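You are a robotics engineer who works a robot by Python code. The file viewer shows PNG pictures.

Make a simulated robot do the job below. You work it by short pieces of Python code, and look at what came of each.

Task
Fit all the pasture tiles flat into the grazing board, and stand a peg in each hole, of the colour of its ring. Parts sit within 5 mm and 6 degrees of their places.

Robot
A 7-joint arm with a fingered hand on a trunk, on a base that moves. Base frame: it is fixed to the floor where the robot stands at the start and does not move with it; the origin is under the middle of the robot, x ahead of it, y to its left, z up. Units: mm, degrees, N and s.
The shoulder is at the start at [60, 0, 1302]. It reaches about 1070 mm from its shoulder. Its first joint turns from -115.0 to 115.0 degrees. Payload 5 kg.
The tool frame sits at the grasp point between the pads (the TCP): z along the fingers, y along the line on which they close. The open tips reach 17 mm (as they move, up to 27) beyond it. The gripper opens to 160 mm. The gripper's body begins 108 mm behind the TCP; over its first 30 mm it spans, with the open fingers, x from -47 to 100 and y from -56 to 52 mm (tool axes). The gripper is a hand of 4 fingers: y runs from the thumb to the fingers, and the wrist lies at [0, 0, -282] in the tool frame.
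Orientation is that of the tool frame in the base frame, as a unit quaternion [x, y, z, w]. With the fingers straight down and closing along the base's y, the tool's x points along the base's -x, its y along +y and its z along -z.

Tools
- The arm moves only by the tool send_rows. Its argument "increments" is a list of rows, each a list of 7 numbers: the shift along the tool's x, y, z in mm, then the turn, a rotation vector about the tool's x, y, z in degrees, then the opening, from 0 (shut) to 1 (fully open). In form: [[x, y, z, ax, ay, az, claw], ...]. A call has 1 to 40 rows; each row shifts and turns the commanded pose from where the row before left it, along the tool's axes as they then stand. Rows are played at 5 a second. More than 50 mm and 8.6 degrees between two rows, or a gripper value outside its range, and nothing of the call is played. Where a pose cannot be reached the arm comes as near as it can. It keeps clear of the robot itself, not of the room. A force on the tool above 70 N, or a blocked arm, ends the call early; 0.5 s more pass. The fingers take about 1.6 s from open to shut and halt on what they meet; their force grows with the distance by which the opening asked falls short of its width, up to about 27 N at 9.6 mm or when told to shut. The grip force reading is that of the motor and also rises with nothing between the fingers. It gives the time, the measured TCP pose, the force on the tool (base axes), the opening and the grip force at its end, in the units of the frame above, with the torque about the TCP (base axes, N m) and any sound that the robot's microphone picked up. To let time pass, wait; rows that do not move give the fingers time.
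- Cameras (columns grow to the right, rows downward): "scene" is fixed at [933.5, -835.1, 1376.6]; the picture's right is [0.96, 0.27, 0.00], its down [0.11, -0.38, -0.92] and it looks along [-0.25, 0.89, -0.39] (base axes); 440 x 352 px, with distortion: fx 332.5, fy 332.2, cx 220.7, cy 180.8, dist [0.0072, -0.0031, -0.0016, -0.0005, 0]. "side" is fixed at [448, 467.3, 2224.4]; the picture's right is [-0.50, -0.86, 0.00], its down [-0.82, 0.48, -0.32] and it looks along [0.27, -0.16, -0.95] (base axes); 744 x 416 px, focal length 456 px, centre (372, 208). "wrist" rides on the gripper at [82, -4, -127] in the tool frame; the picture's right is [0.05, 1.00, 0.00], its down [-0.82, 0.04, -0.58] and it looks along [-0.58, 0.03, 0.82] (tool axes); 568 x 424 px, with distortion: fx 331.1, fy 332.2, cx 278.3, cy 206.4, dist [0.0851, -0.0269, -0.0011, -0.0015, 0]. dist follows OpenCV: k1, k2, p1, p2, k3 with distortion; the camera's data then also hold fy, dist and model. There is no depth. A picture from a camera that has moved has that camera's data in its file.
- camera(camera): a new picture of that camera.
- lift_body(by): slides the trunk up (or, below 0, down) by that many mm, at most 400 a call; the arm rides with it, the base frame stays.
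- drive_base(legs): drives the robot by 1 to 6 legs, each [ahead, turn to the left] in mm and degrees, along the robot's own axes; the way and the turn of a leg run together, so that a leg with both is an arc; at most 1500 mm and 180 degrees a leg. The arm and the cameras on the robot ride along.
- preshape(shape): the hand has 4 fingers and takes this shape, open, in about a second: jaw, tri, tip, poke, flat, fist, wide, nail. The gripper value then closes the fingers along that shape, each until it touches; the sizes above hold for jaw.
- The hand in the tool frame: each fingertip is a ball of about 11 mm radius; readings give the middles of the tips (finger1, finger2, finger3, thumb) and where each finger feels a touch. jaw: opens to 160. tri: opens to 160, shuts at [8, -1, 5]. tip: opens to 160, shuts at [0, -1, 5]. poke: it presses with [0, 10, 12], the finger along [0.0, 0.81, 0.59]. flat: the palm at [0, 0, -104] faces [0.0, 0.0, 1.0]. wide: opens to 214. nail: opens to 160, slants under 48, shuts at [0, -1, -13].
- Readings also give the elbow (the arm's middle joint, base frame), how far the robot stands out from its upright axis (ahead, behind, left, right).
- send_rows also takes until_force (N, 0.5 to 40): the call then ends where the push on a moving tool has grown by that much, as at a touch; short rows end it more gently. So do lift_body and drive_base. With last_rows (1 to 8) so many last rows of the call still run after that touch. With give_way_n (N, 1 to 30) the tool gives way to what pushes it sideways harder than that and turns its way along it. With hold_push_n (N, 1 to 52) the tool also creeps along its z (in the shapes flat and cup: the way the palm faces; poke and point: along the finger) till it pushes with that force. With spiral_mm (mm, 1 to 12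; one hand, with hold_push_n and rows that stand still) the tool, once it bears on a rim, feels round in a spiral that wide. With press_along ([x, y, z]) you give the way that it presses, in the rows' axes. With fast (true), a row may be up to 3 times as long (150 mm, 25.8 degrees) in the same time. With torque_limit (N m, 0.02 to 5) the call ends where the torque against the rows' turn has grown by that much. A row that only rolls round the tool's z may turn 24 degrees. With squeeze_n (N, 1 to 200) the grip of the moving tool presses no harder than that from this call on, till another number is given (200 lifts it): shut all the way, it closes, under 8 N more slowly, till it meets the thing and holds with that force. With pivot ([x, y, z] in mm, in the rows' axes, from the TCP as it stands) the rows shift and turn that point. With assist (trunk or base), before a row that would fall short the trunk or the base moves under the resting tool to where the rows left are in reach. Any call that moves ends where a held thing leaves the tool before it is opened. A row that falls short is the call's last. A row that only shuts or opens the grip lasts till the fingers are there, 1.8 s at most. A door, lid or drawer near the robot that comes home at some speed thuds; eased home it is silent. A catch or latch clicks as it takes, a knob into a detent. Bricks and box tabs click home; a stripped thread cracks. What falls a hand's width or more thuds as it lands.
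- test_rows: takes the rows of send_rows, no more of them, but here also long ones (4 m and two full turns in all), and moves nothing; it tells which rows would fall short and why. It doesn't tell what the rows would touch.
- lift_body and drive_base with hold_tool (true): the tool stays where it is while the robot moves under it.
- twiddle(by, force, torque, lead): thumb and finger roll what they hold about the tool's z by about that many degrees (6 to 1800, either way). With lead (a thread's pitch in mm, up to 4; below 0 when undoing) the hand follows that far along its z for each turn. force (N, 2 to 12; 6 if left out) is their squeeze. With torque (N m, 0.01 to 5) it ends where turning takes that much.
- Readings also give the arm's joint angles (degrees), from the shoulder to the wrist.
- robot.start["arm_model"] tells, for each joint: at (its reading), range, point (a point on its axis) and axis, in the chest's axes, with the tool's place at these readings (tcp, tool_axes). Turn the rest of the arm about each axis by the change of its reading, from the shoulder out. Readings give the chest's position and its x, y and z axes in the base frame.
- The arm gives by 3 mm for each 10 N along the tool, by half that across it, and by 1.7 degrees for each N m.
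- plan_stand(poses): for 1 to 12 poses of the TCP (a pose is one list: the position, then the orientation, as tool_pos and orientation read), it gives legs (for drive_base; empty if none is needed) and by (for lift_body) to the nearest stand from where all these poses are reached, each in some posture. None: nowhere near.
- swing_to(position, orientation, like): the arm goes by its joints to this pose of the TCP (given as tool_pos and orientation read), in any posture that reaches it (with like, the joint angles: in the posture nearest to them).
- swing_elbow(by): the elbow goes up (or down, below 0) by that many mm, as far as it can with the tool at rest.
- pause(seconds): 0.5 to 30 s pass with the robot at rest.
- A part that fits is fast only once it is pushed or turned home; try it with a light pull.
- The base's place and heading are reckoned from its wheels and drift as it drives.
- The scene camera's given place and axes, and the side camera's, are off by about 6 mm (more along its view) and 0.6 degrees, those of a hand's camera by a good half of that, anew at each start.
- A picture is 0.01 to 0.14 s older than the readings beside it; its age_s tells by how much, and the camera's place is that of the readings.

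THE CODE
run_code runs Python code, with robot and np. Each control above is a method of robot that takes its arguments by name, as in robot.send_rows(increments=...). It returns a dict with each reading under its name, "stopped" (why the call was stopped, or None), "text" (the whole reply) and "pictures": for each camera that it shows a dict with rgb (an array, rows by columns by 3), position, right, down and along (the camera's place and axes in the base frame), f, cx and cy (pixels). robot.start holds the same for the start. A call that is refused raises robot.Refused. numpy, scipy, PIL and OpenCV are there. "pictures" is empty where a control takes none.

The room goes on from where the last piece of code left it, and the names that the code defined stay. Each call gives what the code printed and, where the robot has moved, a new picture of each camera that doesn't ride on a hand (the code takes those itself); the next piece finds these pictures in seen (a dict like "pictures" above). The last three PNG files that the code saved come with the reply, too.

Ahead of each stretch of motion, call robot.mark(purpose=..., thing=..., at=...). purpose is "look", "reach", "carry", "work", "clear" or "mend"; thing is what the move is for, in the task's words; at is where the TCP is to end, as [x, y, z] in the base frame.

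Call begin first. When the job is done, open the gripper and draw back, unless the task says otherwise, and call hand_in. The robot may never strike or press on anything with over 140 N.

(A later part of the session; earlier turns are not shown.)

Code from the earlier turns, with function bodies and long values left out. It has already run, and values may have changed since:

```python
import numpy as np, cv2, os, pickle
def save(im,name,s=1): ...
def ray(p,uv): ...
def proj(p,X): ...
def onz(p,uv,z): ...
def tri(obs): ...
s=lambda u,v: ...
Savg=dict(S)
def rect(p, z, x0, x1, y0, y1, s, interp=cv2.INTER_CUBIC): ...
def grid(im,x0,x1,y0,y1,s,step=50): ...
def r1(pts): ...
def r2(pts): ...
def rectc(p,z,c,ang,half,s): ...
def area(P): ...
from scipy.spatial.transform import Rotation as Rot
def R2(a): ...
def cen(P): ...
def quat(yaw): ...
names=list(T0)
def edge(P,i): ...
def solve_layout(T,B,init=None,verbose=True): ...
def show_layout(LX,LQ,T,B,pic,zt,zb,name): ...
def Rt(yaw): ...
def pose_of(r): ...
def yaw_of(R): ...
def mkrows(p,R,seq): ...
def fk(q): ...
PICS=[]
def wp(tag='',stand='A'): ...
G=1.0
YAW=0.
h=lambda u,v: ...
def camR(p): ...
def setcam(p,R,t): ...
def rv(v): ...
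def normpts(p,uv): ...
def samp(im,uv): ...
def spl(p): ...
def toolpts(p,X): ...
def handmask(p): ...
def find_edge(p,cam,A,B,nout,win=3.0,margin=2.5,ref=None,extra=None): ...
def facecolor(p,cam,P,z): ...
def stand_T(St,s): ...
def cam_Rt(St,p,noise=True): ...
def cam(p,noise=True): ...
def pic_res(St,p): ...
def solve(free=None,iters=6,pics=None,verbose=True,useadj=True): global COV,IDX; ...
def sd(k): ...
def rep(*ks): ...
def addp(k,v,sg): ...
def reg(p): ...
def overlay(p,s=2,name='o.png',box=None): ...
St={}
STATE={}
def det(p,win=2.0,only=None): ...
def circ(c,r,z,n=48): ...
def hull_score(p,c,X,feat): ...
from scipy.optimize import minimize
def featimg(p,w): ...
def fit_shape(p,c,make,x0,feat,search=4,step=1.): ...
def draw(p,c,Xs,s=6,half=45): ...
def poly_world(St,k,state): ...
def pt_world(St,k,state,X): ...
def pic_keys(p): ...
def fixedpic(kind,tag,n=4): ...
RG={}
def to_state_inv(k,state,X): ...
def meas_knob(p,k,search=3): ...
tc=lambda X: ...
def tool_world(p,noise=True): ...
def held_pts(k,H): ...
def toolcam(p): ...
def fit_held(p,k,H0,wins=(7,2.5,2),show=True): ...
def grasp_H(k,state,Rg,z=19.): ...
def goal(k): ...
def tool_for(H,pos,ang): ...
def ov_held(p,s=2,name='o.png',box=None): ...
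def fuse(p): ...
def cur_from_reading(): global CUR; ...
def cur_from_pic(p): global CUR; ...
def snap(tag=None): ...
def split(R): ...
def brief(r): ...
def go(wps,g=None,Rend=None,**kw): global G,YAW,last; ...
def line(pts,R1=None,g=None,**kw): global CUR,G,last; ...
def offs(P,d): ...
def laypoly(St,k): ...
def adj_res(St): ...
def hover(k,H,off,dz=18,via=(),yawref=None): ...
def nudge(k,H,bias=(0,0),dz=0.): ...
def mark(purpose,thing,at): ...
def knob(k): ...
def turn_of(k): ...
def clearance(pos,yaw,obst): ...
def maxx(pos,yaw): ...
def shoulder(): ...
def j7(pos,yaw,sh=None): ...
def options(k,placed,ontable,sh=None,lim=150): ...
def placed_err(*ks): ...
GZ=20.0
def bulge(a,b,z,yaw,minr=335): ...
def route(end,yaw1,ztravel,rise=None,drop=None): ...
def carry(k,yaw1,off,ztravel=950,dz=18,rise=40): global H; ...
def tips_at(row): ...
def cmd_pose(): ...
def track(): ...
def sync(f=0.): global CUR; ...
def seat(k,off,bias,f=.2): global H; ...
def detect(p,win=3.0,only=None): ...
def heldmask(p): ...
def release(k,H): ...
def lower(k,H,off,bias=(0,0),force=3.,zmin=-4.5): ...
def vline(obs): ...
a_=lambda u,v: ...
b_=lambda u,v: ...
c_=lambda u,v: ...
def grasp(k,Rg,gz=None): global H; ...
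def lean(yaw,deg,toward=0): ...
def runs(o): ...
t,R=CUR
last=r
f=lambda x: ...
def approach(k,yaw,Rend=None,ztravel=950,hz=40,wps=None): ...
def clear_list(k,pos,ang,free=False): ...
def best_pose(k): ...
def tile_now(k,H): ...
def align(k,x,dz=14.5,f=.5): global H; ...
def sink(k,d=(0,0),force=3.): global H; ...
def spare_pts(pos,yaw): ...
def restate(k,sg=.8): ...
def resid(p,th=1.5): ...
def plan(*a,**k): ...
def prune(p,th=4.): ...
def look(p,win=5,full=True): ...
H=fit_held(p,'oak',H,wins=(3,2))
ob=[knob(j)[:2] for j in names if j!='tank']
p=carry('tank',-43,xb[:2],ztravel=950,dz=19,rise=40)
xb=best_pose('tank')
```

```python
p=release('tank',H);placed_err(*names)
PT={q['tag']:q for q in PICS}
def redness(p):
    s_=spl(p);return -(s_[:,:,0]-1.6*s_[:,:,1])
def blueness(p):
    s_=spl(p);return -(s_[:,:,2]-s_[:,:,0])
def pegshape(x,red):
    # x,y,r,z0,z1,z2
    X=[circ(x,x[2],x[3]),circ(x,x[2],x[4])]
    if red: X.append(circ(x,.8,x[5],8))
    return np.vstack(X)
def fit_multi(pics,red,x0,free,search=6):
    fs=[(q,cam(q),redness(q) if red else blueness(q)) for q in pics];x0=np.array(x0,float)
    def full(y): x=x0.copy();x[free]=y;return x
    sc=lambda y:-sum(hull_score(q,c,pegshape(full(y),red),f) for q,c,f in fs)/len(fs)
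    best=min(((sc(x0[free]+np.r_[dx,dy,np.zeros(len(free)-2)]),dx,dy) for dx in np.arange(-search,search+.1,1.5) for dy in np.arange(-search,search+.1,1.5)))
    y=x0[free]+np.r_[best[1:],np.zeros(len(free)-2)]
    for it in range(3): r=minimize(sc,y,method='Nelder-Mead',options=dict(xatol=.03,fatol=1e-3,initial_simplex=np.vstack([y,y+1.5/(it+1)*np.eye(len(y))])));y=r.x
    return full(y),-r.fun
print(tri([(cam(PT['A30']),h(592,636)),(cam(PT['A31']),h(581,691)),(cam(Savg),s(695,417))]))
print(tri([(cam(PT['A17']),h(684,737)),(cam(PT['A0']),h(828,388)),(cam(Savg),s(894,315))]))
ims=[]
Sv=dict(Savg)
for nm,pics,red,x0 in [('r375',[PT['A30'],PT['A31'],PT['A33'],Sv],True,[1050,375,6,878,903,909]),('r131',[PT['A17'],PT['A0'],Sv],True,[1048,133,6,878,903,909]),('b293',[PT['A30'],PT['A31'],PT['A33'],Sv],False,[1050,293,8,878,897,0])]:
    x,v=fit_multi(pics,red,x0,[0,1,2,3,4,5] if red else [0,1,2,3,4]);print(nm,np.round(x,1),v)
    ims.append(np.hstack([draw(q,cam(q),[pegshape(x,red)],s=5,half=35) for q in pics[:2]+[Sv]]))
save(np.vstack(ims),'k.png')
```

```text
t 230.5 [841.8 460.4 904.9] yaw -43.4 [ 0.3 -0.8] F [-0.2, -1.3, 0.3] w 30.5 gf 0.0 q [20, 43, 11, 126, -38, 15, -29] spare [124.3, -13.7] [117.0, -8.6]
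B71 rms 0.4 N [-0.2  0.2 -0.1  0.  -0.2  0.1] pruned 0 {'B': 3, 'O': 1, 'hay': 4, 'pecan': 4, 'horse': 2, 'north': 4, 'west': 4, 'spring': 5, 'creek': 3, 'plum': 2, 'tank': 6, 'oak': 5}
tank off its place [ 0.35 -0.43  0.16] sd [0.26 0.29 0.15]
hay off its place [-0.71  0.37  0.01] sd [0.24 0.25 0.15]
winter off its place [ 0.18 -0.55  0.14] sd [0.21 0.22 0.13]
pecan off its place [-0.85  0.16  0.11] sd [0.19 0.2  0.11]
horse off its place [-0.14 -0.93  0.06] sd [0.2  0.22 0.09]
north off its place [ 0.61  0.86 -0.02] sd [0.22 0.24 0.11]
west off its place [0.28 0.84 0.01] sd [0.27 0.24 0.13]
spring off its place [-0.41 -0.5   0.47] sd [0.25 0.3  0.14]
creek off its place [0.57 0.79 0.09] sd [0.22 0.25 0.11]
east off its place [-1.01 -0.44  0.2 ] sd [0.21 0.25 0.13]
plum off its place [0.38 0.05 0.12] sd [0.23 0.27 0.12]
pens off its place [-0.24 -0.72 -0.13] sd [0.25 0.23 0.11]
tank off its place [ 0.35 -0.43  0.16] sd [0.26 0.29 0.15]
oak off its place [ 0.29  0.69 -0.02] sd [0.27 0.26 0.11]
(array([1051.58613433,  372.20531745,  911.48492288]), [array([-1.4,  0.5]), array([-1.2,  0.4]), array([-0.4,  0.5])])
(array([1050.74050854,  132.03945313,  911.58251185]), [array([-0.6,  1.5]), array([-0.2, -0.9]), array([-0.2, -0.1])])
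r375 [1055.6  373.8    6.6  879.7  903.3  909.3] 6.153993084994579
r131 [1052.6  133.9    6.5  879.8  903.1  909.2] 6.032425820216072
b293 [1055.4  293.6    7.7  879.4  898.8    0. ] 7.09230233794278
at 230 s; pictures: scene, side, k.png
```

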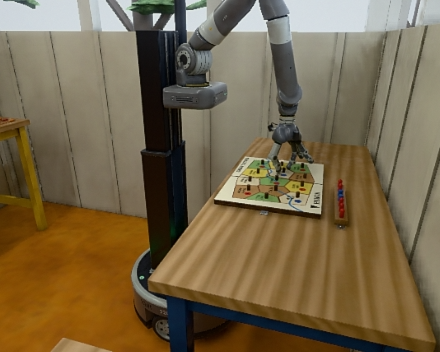

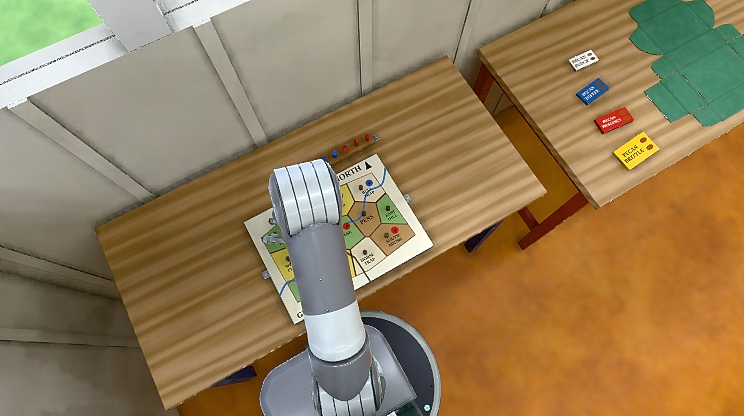

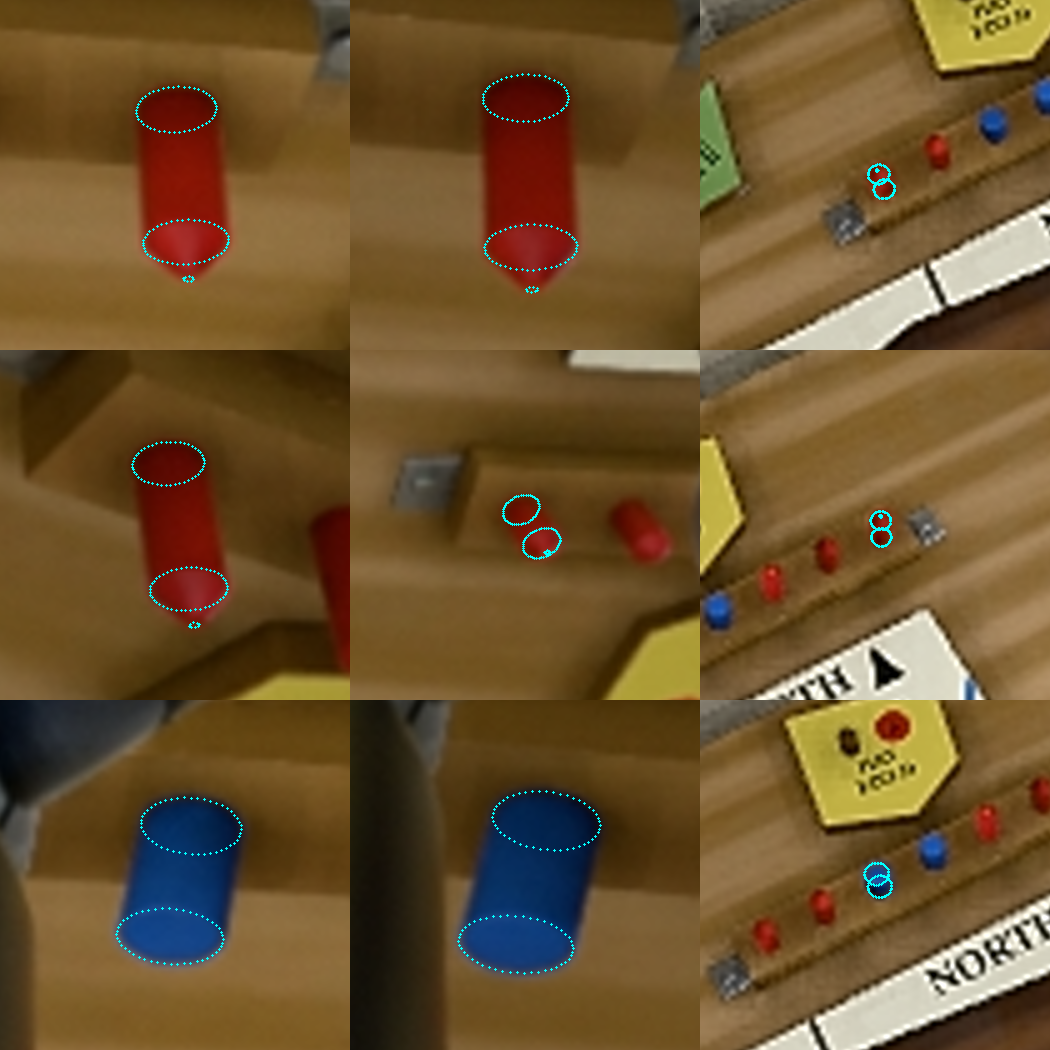

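```python
RACK=[np.array([1055.6,373.8])+(np.array([1052.6,133.9])-[1055.6,373.8])*i/6 for i in range(7)];ZR=879.7
def hole(k): return pt_world(St,k,STATE[k],RG[k])
def peg_clear(pos,yaw,knobs,pegs):
    R=Rt(yaw);sp=R.apply([[x,y,0] for x in(-30,30) for y in(92,100,108,116)])[:,:2]+pos[:2]
    so=R.apply([[x,y,0] for x in(-30,30) for y in(70,80,92,100,108,116,126)])[:,:2]+pos[:2]
    pf=R.apply([[0,y,0] for y in(-32,-20,18,30,42)])[:,:2]+pos[:2]
    d=lambda A,B:np.linalg.norm(A[:,None]-np.array(B)[None,:,:2],axis=2).min() if len(B) else 99
    return min(d(sp,knobs)-17.5,d(so,pegs)-19,d(pf,knobs)-19,d(pf,pegs)-20)
kn=[knob(j) for j in names];ORDER=[('creek',4),('winter',6),('spring',5),('tank',2),('north',0),('plum',3),('hay',1)]
left=set(range(7));done=[]
for k,i in ORDER:
    left.remove(i);ps=[RACK[j] for j in left]+[hole(j)[:2] for j in done]
    good=[(y,round(peg_clear(hole(k),y,kn,ps))) for y in range(-160,-20,3)]
    print(k,np.round(hole(k),1),[g for g in good if g[1]>=7]);done.append(k)
```

```text
creek [746.6 499.  879.6] [(-115, 7), (-112, 10), (-109, 7), (-67, 8), (-64, 12), (-61, 9)]
winter [743.  216.1 879.6] [(-118, 8), (-115, 9), (-112, 10), (-109, 10), (-106, 9), (-103, 9), (-100, 10), (-97, 10), (-94, 11), (-91, 10), (-61, 7), (-58, 10)]
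spring [828.8 337.4 879.6] [(-91, 8), (-88, 12), (-85, 7), (-52, 8), (-49, 7)]
tank [844.8 428.6 879.6] [(-97, 10), (-94, 13), (-91, 9), (-61, 10), (-58, 10)]
north [914.9 506.5 879.6] [(-121, 7), (-118, 8), (-115, 9), (-112, 10), (-109, 11), (-106, 12), (-103, 13), (-100, 14), (-97, 15), (-94, 16), (-91, 17), (-88, 18), (-85, 18), (-82, 18), (-79, 17), (-76, 16), (-73, 15), (-70, 14), (-67, 13), (-64, 12), (-61, 11), (-58, 10), (-55, 10), (-52, 9), (-49, 8), (-46, 7)]
plum [916.4 205.8 879.6] [(-118, 8), (-115, 9), (-112, 10), (-109, 11), (-106, 12), (-103, 13), (-100, 14), (-97, 15), (-94, 16), (-91, 17), (-88, 18), (-85, 18), (-82, 18), (-79, 17), (-76, 16), (-73, 15), (-70, 14), (-67, 13), (-64, 12), (-61, 12), (-58, 11), (-55, 10), (-52, 9), (-49, 8), (-46, 7)]
hay [925.9 307.9 879.6] [(-121, 7), (-118, 8), (-115, 9), (-112, 10), (-109, 11), (-106, 12), (-103, 13), (-100, 14), (-97, 15), (-94, 16), (-91, 17), (-88, 18), (-85, 18), (-82, 17), (-79, 17), (-76, 16), (-73, 15), (-70, 14), (-67, 13), (-64, 12), (-61, 11), (-58, 10), (-55, 9), (-52, 8), (-49, 7)]
at 230 s; pictures: none, as the robot has not moved
```

```python
src22=r'''
RED={0:True,1:True,2:False,3:False,4:True,5:True,6:True}
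DIM={True:[6.55,23.5,29.6],False:[7.7,19.4,0]}
def pegname(i): return ('red' if RED[i] else 'blue')+' peg'
def meas_peg(p,i,search=3,free=(0,1)):
    r_,h1,h2=DIM[RED[i]];x,v=fit_multi([p],RED[i],[*RACK[i],r_,ZR,ZR+h1,ZR+h2],list(free),search=search)
    print('peg',i,np.round(x,2),'moved',np.round(x[:2]-RACK[i],2),'score %.1f'%v);return x,v
def reach_peg(i,yaw,ztravel=950):
    K=np.r_[RACK[i],ZR];mark('reach',pegname(i),K+[0,0,GZ])
    go(route(K+[0,0,GZ+36],yaw,ztravel,rise=30),g=0.3,gspan=(.3,.9))
    p=snap();look(p,5);x,v=meas_peg(p,i)
    if v<3: raise RuntimeError('peg not seen')
    RACK[i]=x[:2];ov=overlay(p,2,None);ov[-350:,-350:]=draw(p,cam(p),[pegshape(x,RED[i])],s=5,half=35);save(ov,'o.png');return p
'''
exec(src22)
p=reach_peg(4,-85);meas_peg(p,4,0,(0,1,2,4,5))
```

```text
t 233.0 [1054.4  213.5  934.4] yaw -84.9 [0.1 0.3] F [0.3, -0.5, 0.4] w 47.4 gf 0.0 q [33, 65, 12, 65, -30, 60, -41] spare [124.9, -14.5] [124.9, -14.6]
B72 rms 0.5 N [ 0.1  0.1  0.6  0.   0.1 -0. ] pruned 0 {'B': 2, 'O': 1, 'plum': 2}
peg 4 [1053.29  214.17    6.55  879.7   903.2   909.3 ] moved [-0.31  0.3 ] score 4.8
peg 4 [1053.29  214.44    6.63  879.7   904.02  910.36] moved [-0.01  0.27] score 4.9
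at 233 s; pictures: scene, side, o.png
```

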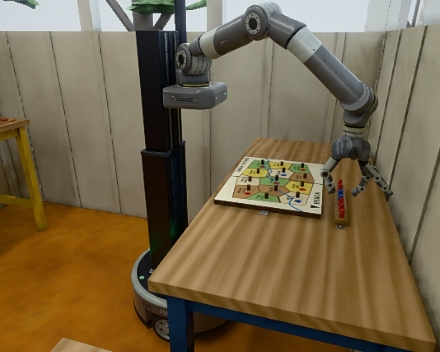

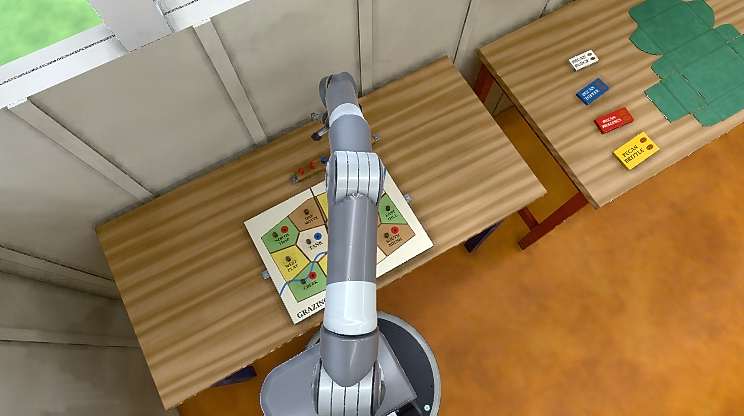

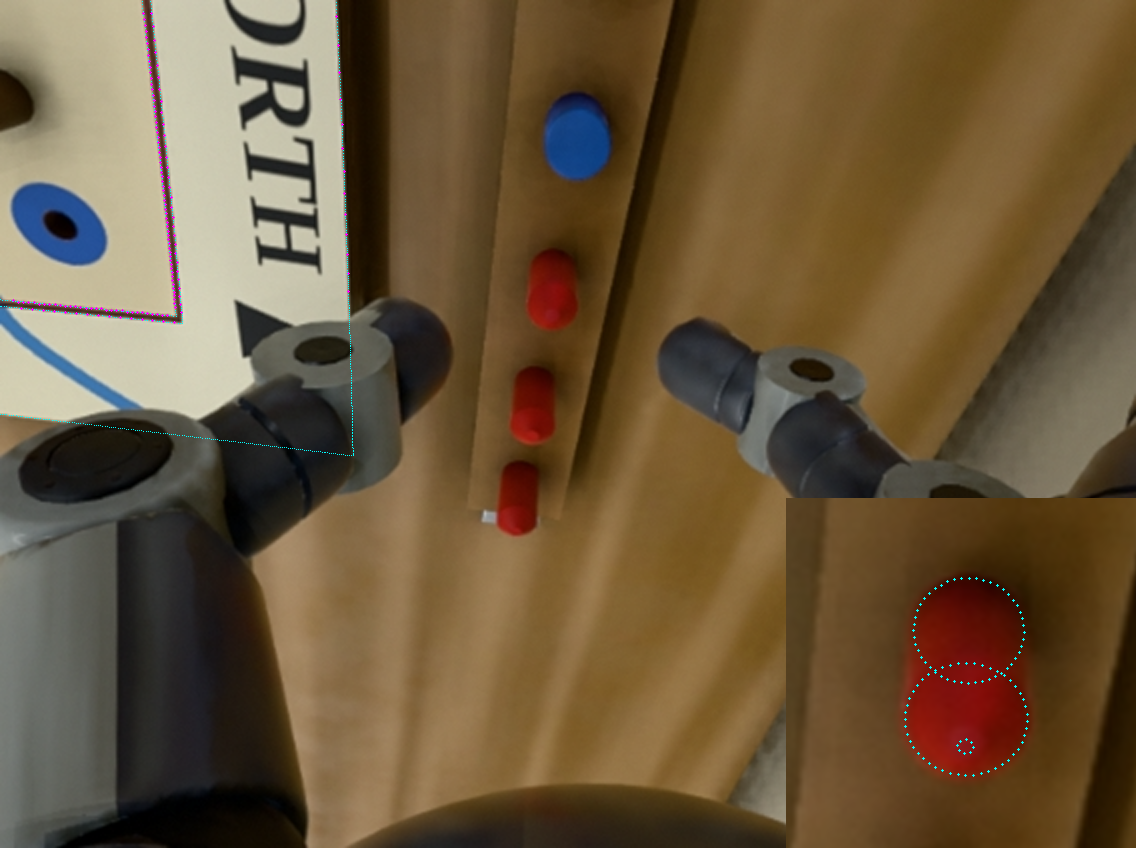

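```python
DIM={True:[6.6,24.,30.2],False:[7.7,19.6,0]}
src23=r'''
def grasp_peg(i,yaw,gz=20.):
    global PH
    Rg=Rt(yaw);sync(.3);K=np.r_[RACK[i],ZR];Kp=K+[0,0,gz-5];tg=Kp-Rg.apply([0,-.9,5]);t,R=CUR
    line([t+(tg+[0,0,12]-t)*f for f in(.3,.7,1)]+[tg+[0,0,z] for z in(6,2,0)],Rg,g=[.3,.26,.22,.19,.18,.18])
    if abs(last['ft_force'][2])>3: raise RuntimeError('touch')
    p=snap();look(p,4);x,v=meas_peg(p,i);Rw,tw=tool_world(p);e=Rw.T@(np.r_[x[:2],Kp[2]]-tw);print('peg in tool',np.round(e,1))
    if v<2.5 or np.hypot(*e[:2])>4.5: save(p['rgb'],'chk.png',2);raise RuntimeError('peg not between the tips')
    d=np.zeros(3)
    if np.hypot(e[0],e[1]+.9)>1.2:
        d=np.array([e[0],e[1]+.9,0])*.85;q=CUR[0]+Rg.apply(d);line([q,q],Rg,g=[.18,0.],squeeze_n=12)
    else: line([CUR[0]],Rg,g=0.,squeeze_n=12)
    if not 6<last['gripper_width']<16 or last['grip_force']<9: raise RuntimeError('no peg')
    PH=np.r_[e[0]-d[0],-1.,e[2]+gz-5,0,0]   # shoulder's middle in the tool, lean about x and y
'''
exec(src23)
grasp_peg(4,-85)
mark('carry',pegname(4),hole('creek')+[0,0,20])
t,R=CUR
line([t+[0,0,z] for z in(2,5,9,14,20,28,38)],R)
p=snap();look(p,4);save(p['rgb'][100:240,200:360],'k.png',7);overlay(p,2,'o.png')
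Cc=fixedpic('scene','sc');save(Cc['rgb'][150:230,310:390],'c.png',10)
```

```text
cmd [1054.5  215.1  933.4] actual-cmd [ 0.15 -1.14  1.28] [-0.02  0.2  -0.08]
t 234.6 [1054.9  213.5  898.1] yaw -84.9 [-0.1  0.1] F [0.1, -0.2, 0.1] w 26.4 gf 0.0 q [32, 68, 12, 64, -30, 58, -40] spare [121.7, -11.5] [121.8, -11.5]
B73 rms 0.5 N [-0.5  0.2  0.4  0.1  0.1  0.1] pruned 0 {'B': 2, 'O': 1, 'plum': 2}
peg 4 [1053.32  214.27    6.6   879.7   903.7   909.9 ] moved [0.03 0.1 ] score 3.8
peg in tool [ 0.8 -1.2  4.2]
t 235.3 [1054.8  213.6  898.5] yaw -84.9 [-0.1  0.1] F [-0.5, 0.1, -0.1] w 10.7 gf 0.3 q [32, 68, 12, 64, -30, 58, -40] spare [123.9, -15.0] [124.8, -14.4] touch: [-, [-0.1, 6.1, 6.7], -, [1.2, -7.8, 4.1]]
Traceback (most recent call last):
  File "code79", line 19, in <module>
    grasp_peg(4,-85)
    ~~~~~~~~~^^^^^^^
RuntimeError: no peg
at 235 s; pictures: scene, side
```

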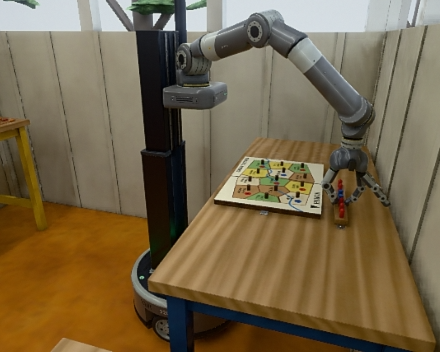

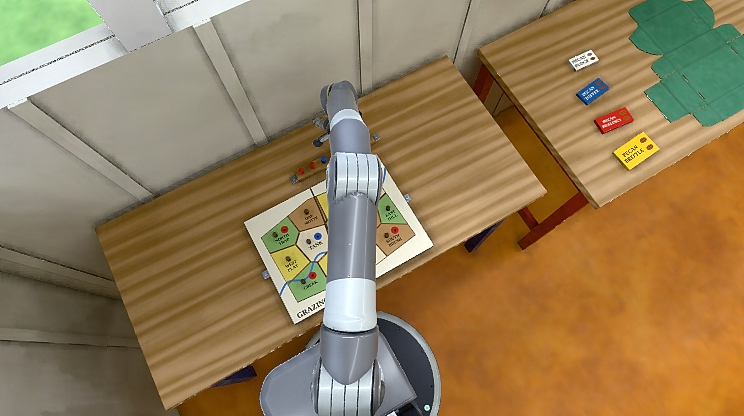

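```python
src24=r'''
def shut():
    global last,G
    last=robot.send_rows(increments=[[0,0,0,0,0,0,0]],squeeze_n=12);G=0.
    for it in range(3):
        if last['grip_force']>=10: break
        last=robot.send_rows(increments=[[0,0,0,0,0,0,0]]*3)
    brief(last)
'''
exec(src24)
exec(src23.replace("line([q,q],Rg,g=[.18,0.],squeeze_n=12)","line([q],Rg,g=.18)").replace("else: line([CUR[0]],Rg,g=0.,squeeze_n=12)","shut()"))
shut();assert last['grip_force']>9
PH=np.array([.8,-1.,19.2,0,0])
mark('carry',pegname(4),hole('creek')+[0,0,20])
t,R=CUR
line([t+[0,0,z] for z in(2,5,9,14,20,28,38)],R)
p=snap();look(p,4);save(p['rgb'][100:240,200:360],'k.png',7);overlay(p,2,'o.png')
Cc=fixedpic('scene','sc');save(Cc['rgb'][150:230,310:390],'c.png',10)
```

```text
t 236.0 [1054.6  213.6  898.9] yaw -85.0 [0. 0.] F [0.6, 0.3, -0.1] w 9.8 gf 12.1 q [32, 68, 12, 64, -30, 58, -40] spare [114.7, -6.6] [114.0, -7.6] mean force: [0.13, 0.17, 0.35] touch: [-, [-0.1, 4.9, 6.1], -, [1.0, -7.7, 4.1]]
t 238.0 [1053.5  215.4  937.6] yaw -84.9 [-0.1  0.1] F [0.4, 0.2, 0.1] w 9.4 gf 11.9 q [33, 64, 12, 66, -30, 60, -41] spare [105.7, 0.9] [94.2, 4.1] touch: [-, [-0.1, 5.5, 6.4], -, [0.7, -8.2, 3.8]]
B74 rms 0.5 N [ 0.1 -0.1  0.1 -0.   0.   0. ] pruned 0 {'B': 2, 'O': 2, 'plum': 2}
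at 238 s; pictures: scene, side, k.png, o.png, c.png
```

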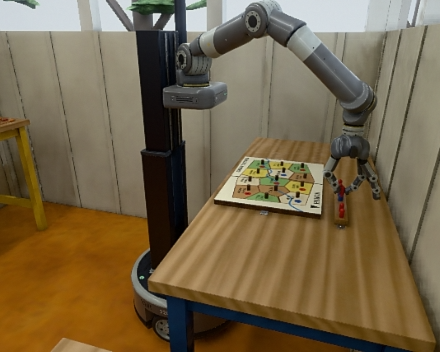

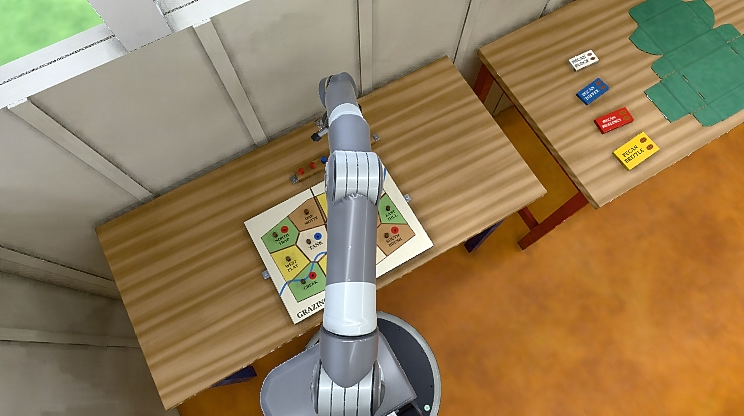

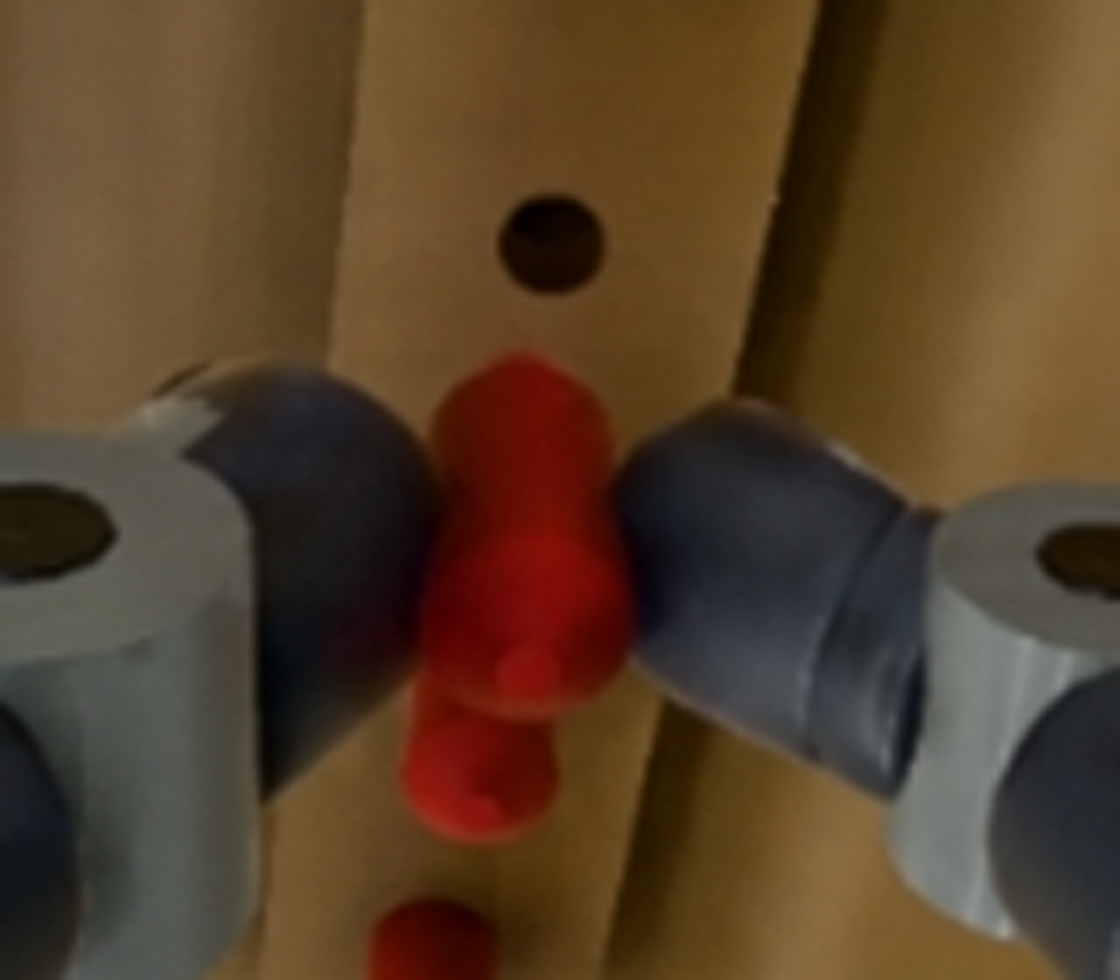

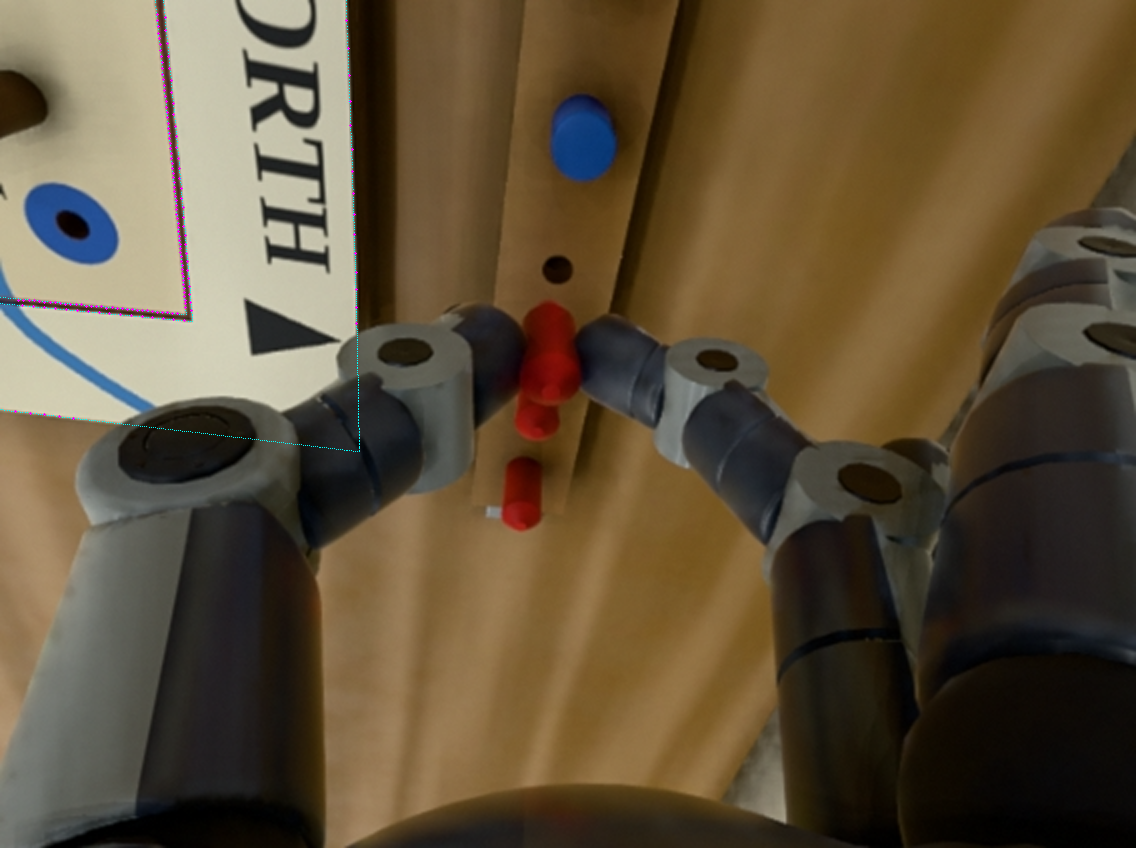

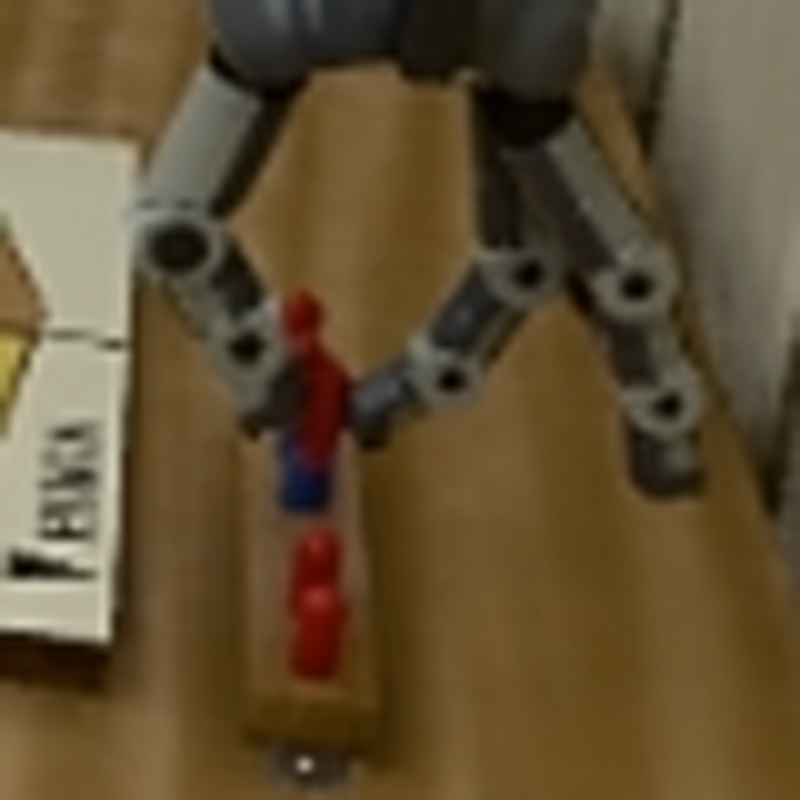

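```python
src25=r'''
PINL,PINR=8.5,2.6
def pegR(ph): return rv([ph[3],ph[4],0])
def peg_pts(ph,red,L=None,pr=None,dr=0):
    r_,h1,h2=DIM[red];L=PINL if L is None else L;pr=PINR if pr is None else pr
    X=[circ((0,0),r_+dr,0),circ((0,0),r_+dr,-h1),circ((0,0),pr,L,24)]
    if red: X.append(circ((0,0),2.,-h2,16))
    return np.vstack(X)@pegR(ph).T+ph[:3]
def peg_tip(ph): return ph[:3]+pegR(ph)@[0,0,PINL]
def fit_peg(p,red,ph0,pin=False):
    c=toolcam(p);s_=np.maximum(spl(p),1.)
    f=redness(p) if red else blueness(p)
    def un(y): return (y[:5],)+((y[6],y[7]) if pin else (None,None))
    def sc(y):
        ph,L,pr=un(y);g=ph[:3]+pegR(ph)@[0,0,-14]
        pri=((ph[2]-ph0[2])/.6)**2+((g[0]-ph0[0])/1.)**2+(ph[4]/3)**2+((ph[3]-1)/3)**2+(y[5]/.2)**2
        return -hull_score(p,c,peg_pts(ph,red,L,pr,y[5]),f)*12+.5*pri
    y=np.r_[ph0,0.,PINL,PINR] if pin else np.r_[ph0,0.]
    best=min((sc(y+np.r_[dx,dy,np.zeros(len(y)-2)]),dx,dy) for dx in np.arange(-2,2.1,.5) for dy in np.arange(-2,2.1,.5));y[:2]+=best[1:]
    st=np.r_[.5,.5,.4,1.5,1.5,.1,1,.4][:len(y)]
    for it in range(4): r=minimize(sc,y,method='Nelder-Mead',options=dict(xatol=.02,fatol=1e-3,initial_simplex=np.vstack([y,y+np.diag(st)/(1+it/2)])));y=r.x
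    ph,L,pr=un(y);X=peg_pts(ph,red,L,pr,y[5]);print('peg held',np.round(y,2),'tip',np.round(peg_tip(ph),2),'score %.1f'%hull_score(p,c,X,f))
    p['heldpoly']=proj(c,X);return ph.copy(),draw(p,c,[X],s=8,half=40)
def peg_tool(ph,tip,yaw,Rfix=None):
    R=Rt(yaw)*Rot.from_matrix(pegR(ph).T) if Rfix is None else Rfix
    return np.array(tip)-R.apply(peg_tip(ph)),R
def meas_ring(p,k):
    c=cam(p);Y=hole(k);red=k not in('tank','plum');mr=lambda x:circ(x,11.4,Y[2]);mh=lambda x:circ(x,3.95,Y[2])
    y,v=fit_shape(p,c,mr,Y[:2],redness(p) if red else blueness(p),search=2)
    z,w=fit_shape(p,c,mh,y,featimg(p,[1,0,0] if red else [0,0,1]),search=1)
    print(k,'ring',np.round(y-Y[:2],2),'%.1f'%v,'hole',np.round(z-Y[:2],2),'%.1f'%w);return y,z,draw(p,c,[mr(y),mh(z)],s=8,half=40)
def carry_peg(i,k,yaw,hz=46,ztravel=962):
    global PH
    tp_,R_=peg_tool(PH,hole(k)+[0,0,hz-PINL],yaw);mark('carry',pegname(i),hole(k)+[0,0,20])
    w=route(tp_,yaw,ztravel,rise=None)
    if CUR[0][2]<915: t=CUR[0];w=[(t[0],t[1],t[2]+14,YAW),(t[0],t[1],t[2]+44,YAW)]+w
    go(w,Rend=R_)
    p=snap();PH,im=fit_peg(p,RED[i],PH);look(p,5);y,z,im2=meas_ring(p,k);save(np.hstack([im,im2]),'k.png');return p,y,z
'''
exec(src25)
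ph,im0=fit_peg(p,True,PH,pin=True)
c=cam(p);z,w=fit_shape(p,c,lambda x:circ(x,x[2],ZR),[*RACK[4],4.],featimg(p,[1,0,0]),search=1);print('rack hole',z)
p,y,z=carry_peg(4,'creek',-64,ztravel=950)
ph,im1=fit_peg(p,True,PH,pin=True);save(np.hstack([im0,im1]),'k2.png');overlay(p,2,'o.png')
```

```text
peg held [ 0.63 -1.9  19.21  2.27 -0.58 -0.02 11.27  2.11] tip [ 0.55 -2.24 27.71] score 3.6
rack hole [1053.45417943  214.18348887    4.5285482 ]
t 240.6 [749.5 498.5 941.1] yaw -64.4 [ 0.3 -0. ] F [-0.4, -0.1, 1.1] w 9.3 gf 12.5 q [11, 32, 6, 143, -28, 7, -8] spare [105.7, 0.9] [94.2, 4.1] touch: [-, [0.1, 5.9, 6.9], -, [0.4, -7.6, 4.3]]
peg held [ 0.89 -1.99 19.1   2.27  2.   -0.04] tip [ 1.19 -2.33 27.59] score 5.5
B75 rms 0.5 N [ 0.8 -0.4  0.2  0.1 -0.1  0. ] pruned 0 {'B': 3, 'O': 2, 'hay': 5, 'pecan': 4, 'north': 1, 'west': 3, 'spring': 6, 'creek': 3, 'east': 1, 'plum': 2, 'pens': 6, 'tank': 3, 'oak': 3}
creek ring [-0.07 -0.11] 9.4 hole [-0.04 -0.15] 7.5
peg held [ 0.62 -1.98 18.98  2.24  0.81  0.01  9.26  3.04] tip [ 0.74 -2.31 27.47] score 5.6
at 241 s; pictures: scene, side, k.png, k2.png, o.png
```

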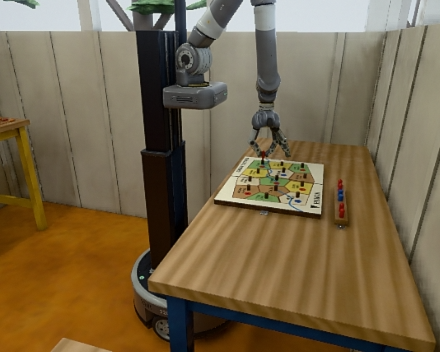

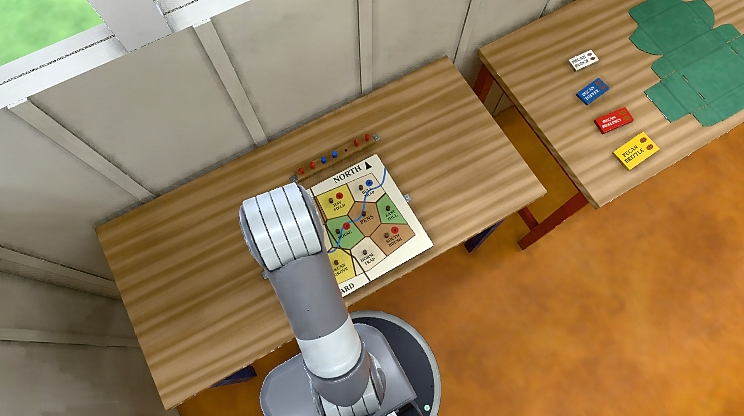

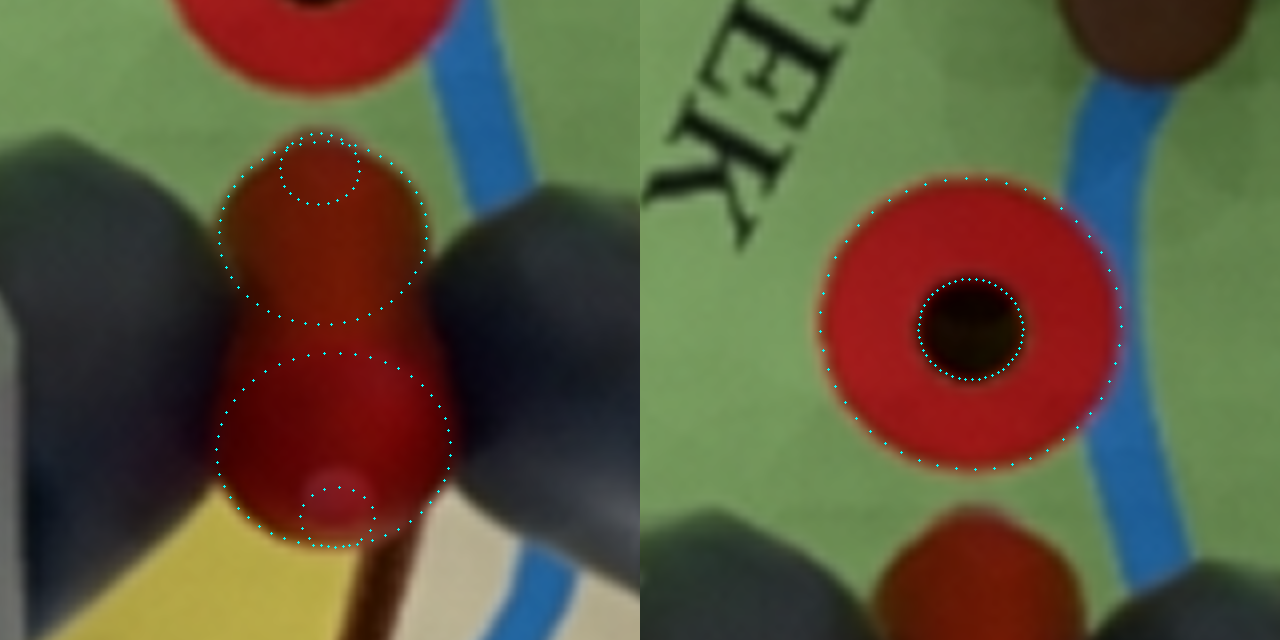

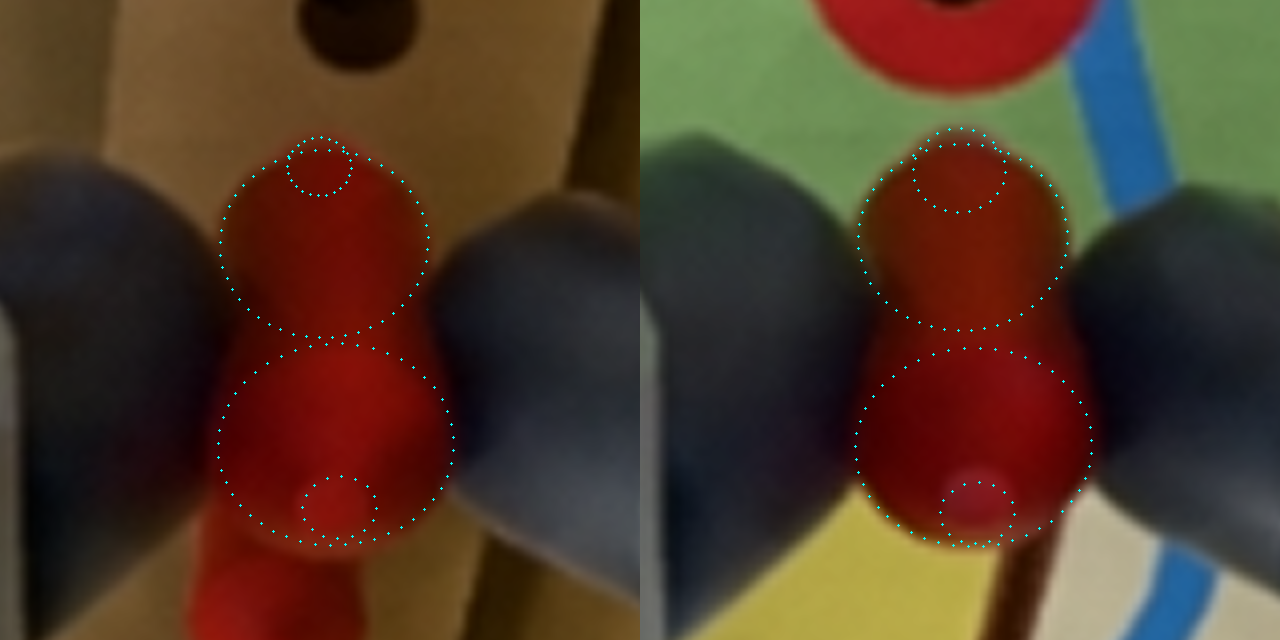

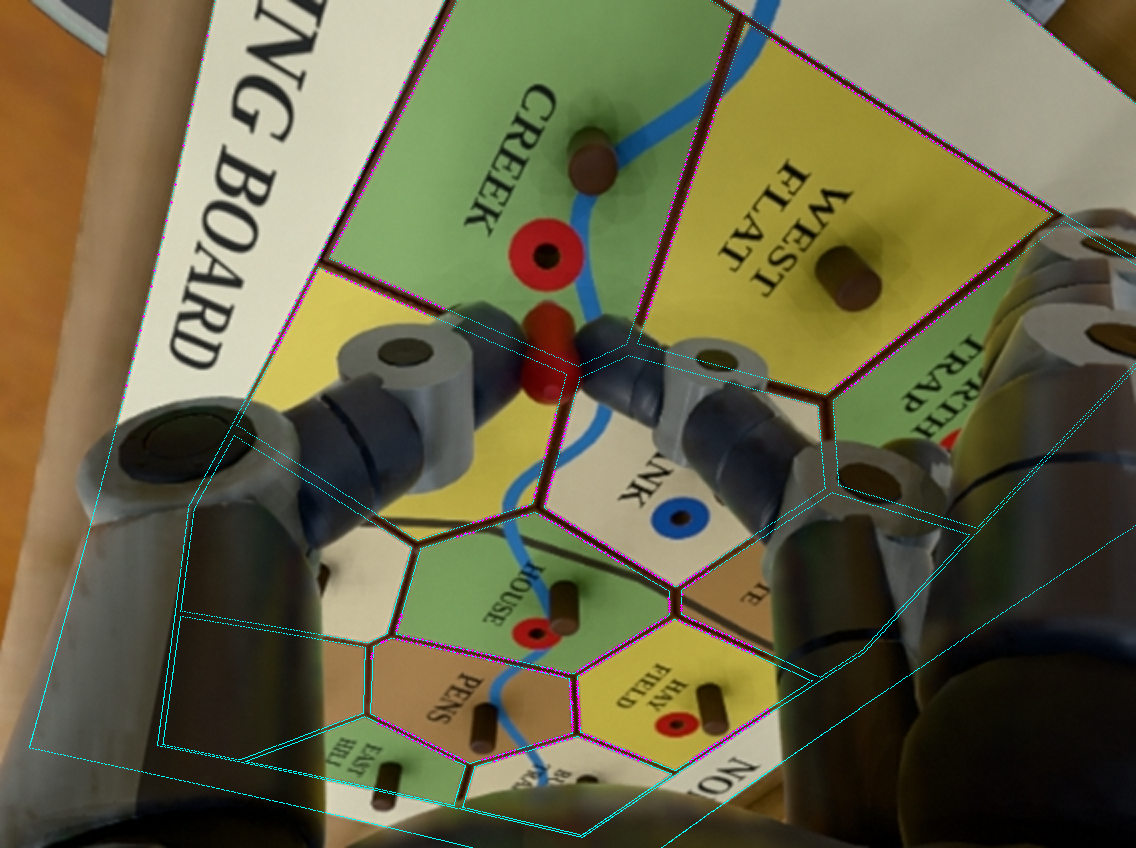

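```python
PINL,PINR=10.,2.7;DIM[True][2]=29.
src26=r'''
def peg_now(k):
    t,R=CUR;tip=R.apply(peg_tip(PH))+t;ax=R.as_matrix()@pegR(PH)@[0,0,1];e=tip-hole(k)
    print('pin tip off hole',np.round(e,2),'shoulder above tile %.2f'%((R.apply(PH[:3])+t)[2]-hole(k)[2]),'lean',np.round(np.degrees(ax[:2]),1));return e
def align_peg(k,yaw,h=3.,f=.3):
    sync(f);tp_,R_=peg_tool(PH,hole(k)+[0,0,h],yaw);t=CUR[0];dz=t[2]-tp_[2]
    line([np.r_[t[:2]+(tp_[:2]-t[:2])*min(1,s_*2.2),t[2]-dz*s_] for s_ in(.2,.5,.78,.94,1)],R_)
    p=snap();p['heldpoly']=PICS[-2]['heldpoly'];look(p,3);e=peg_now(k);_,d,_=track()
    c=toolcam(p);save(draw(p,c,[peg_pts(PH,k not in('tank','plum'))],s=8,half=50),'k.png');return e,d
def sink_peg(k,d,force=5.):
    t,R=CUR;h=(R.apply(peg_tip(PH))+t)[2]-hole(k)[2]
    zs=[h-.5]+[z for z in(1.5,.3,-1,-2.5,-4.5,-6.5,-8) if z<h-1]+list(np.arange(-9.2,-15,-1.))
    line([t+[d[0],d[1],z-h] for z in zs],R,until_force=force)
    p=snap();p['heldpoly']=PICS[-2]['heldpoly'];look(p,3);e=peg_now(k)
    c=toolcam(p);save(draw(p,c,[peg_pts(PH,k not in('tank','plum'))],s=8,half=50),'k.png');return e
'''
exec(src26)
PH,im=fit_peg(p,True,np.array([.7,-2,19.2,2.2,0]));cur_from_pic(p)
e,d=align_peg('creek',-64)
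```

```text
peg held [ 0.56 -1.98 19.1   2.24  0.87  0.01] tip [ 0.71 -2.37 29.09] score 5.6
cmd [749.6 499.3 943.6] actual-cmd [ 0.5  -1.04 -1.92] [ 0.17  0.14 -0.16]
t 241.8 [747.8 499.8 911.6] yaw -64.0 [ 0.2 -2.1] F [-0.6, 0.4, -0.6] w 9.3 gf 12.5 q [4, 37, -1, 143, -26, -3, -4] spare [105.5, -0.4] [94.2, 4.1] touch: [-, [0.4, 4.8, 5.9], -, [-0.5, -7.9, 4.4]]
B76 rms 0.5 N [-0.1  0.4  1.5  0.   0.   0. ] pruned 1 {'B': 3, 'O': 2, 'hay': 4, 'pecan': 4, 'horse': 1, 'north': 1, 'west': 3, 'spring': 6, 'creek': 4, 'pens': 2, 'tank': 3, 'oak': 2}
pin tip off hole [-0.06  0.78  4.23] shoulder above tile 14.23 lean [-0.2 -0. ]
cmd [747.5 499.5 912.3] actual-cmd [0.27 0.51 0.71] [0.02 0.27 0.03]
at 242 s; pictures: scene, side, k.png
```

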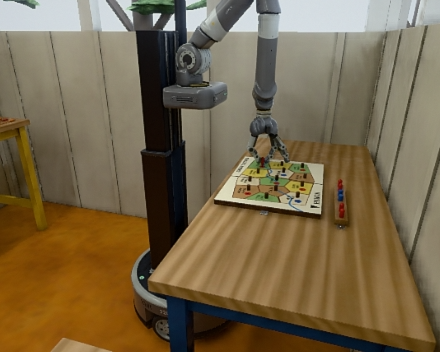

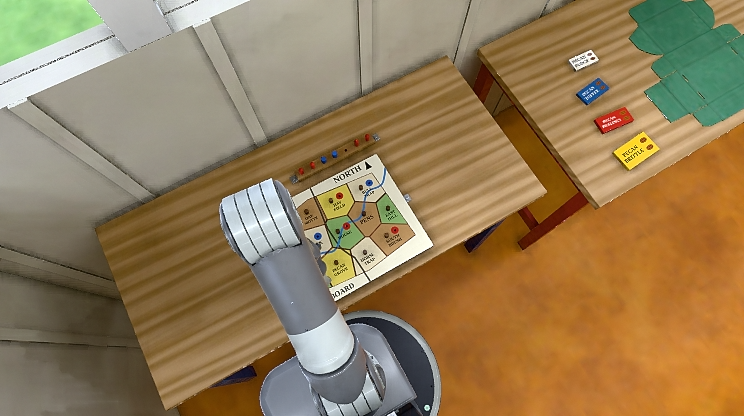

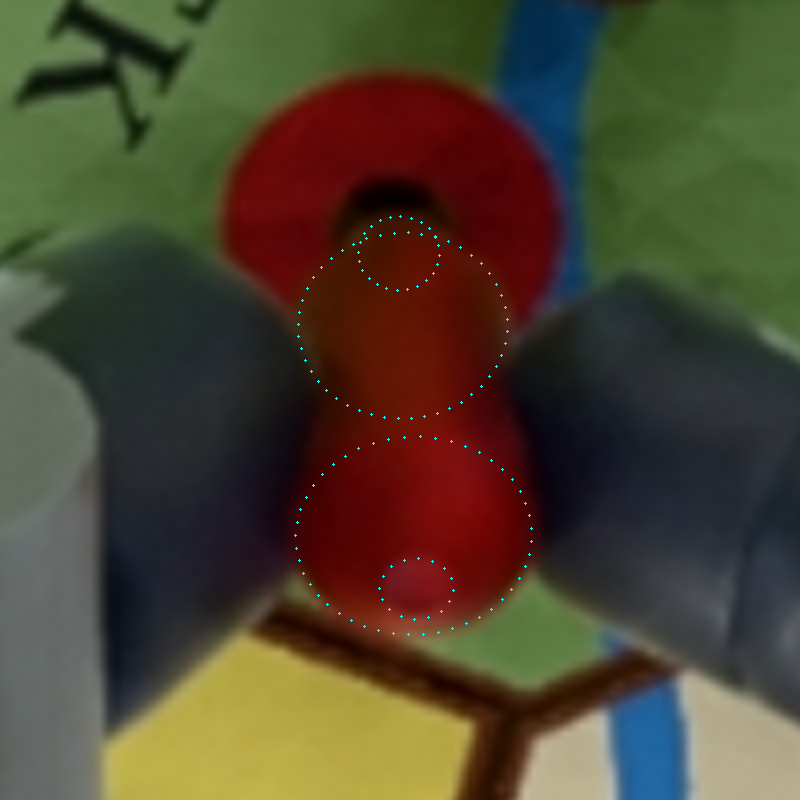

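```python
e=sink_peg('creek',(0,-.7))
```

```text
t 244.8 [748.9 499.5 899.2] yaw -63.9 [ 0.2 -2.3] F [0.3, 0.6, 0.6] w 9.4 gf 11.9 q [3, 40, -3, 142, -25, -6, -4] spare [105.5, -0.4] [94.2, 4.1] touch: [-, [0.1, 5.7, 5.8], -, [0.1, -8.4, 4.0]] stopped in row 13: the force on the tool changed by as much as was asked; the commanded pose now lies on the row's line, as far along as the tool got
B77 rms 0.5 N [-0.8 -0.4 -0.5  0.   0.   0. ] pruned 2 {'B': 2, 'O': 1, 'hay': 2, 'pecan': 4, 'horse': 1, 'west': 3, 'spring': 6, 'creek': 1, 'pens': 1, 'tank': 4, 'oak': 3}
pin tip off hole [  0.39  -0.9  -10.34] shoulder above tile -0.34 lean [-0.2 -0. ]
at 245 s; pictures: scene, side, k.png
```

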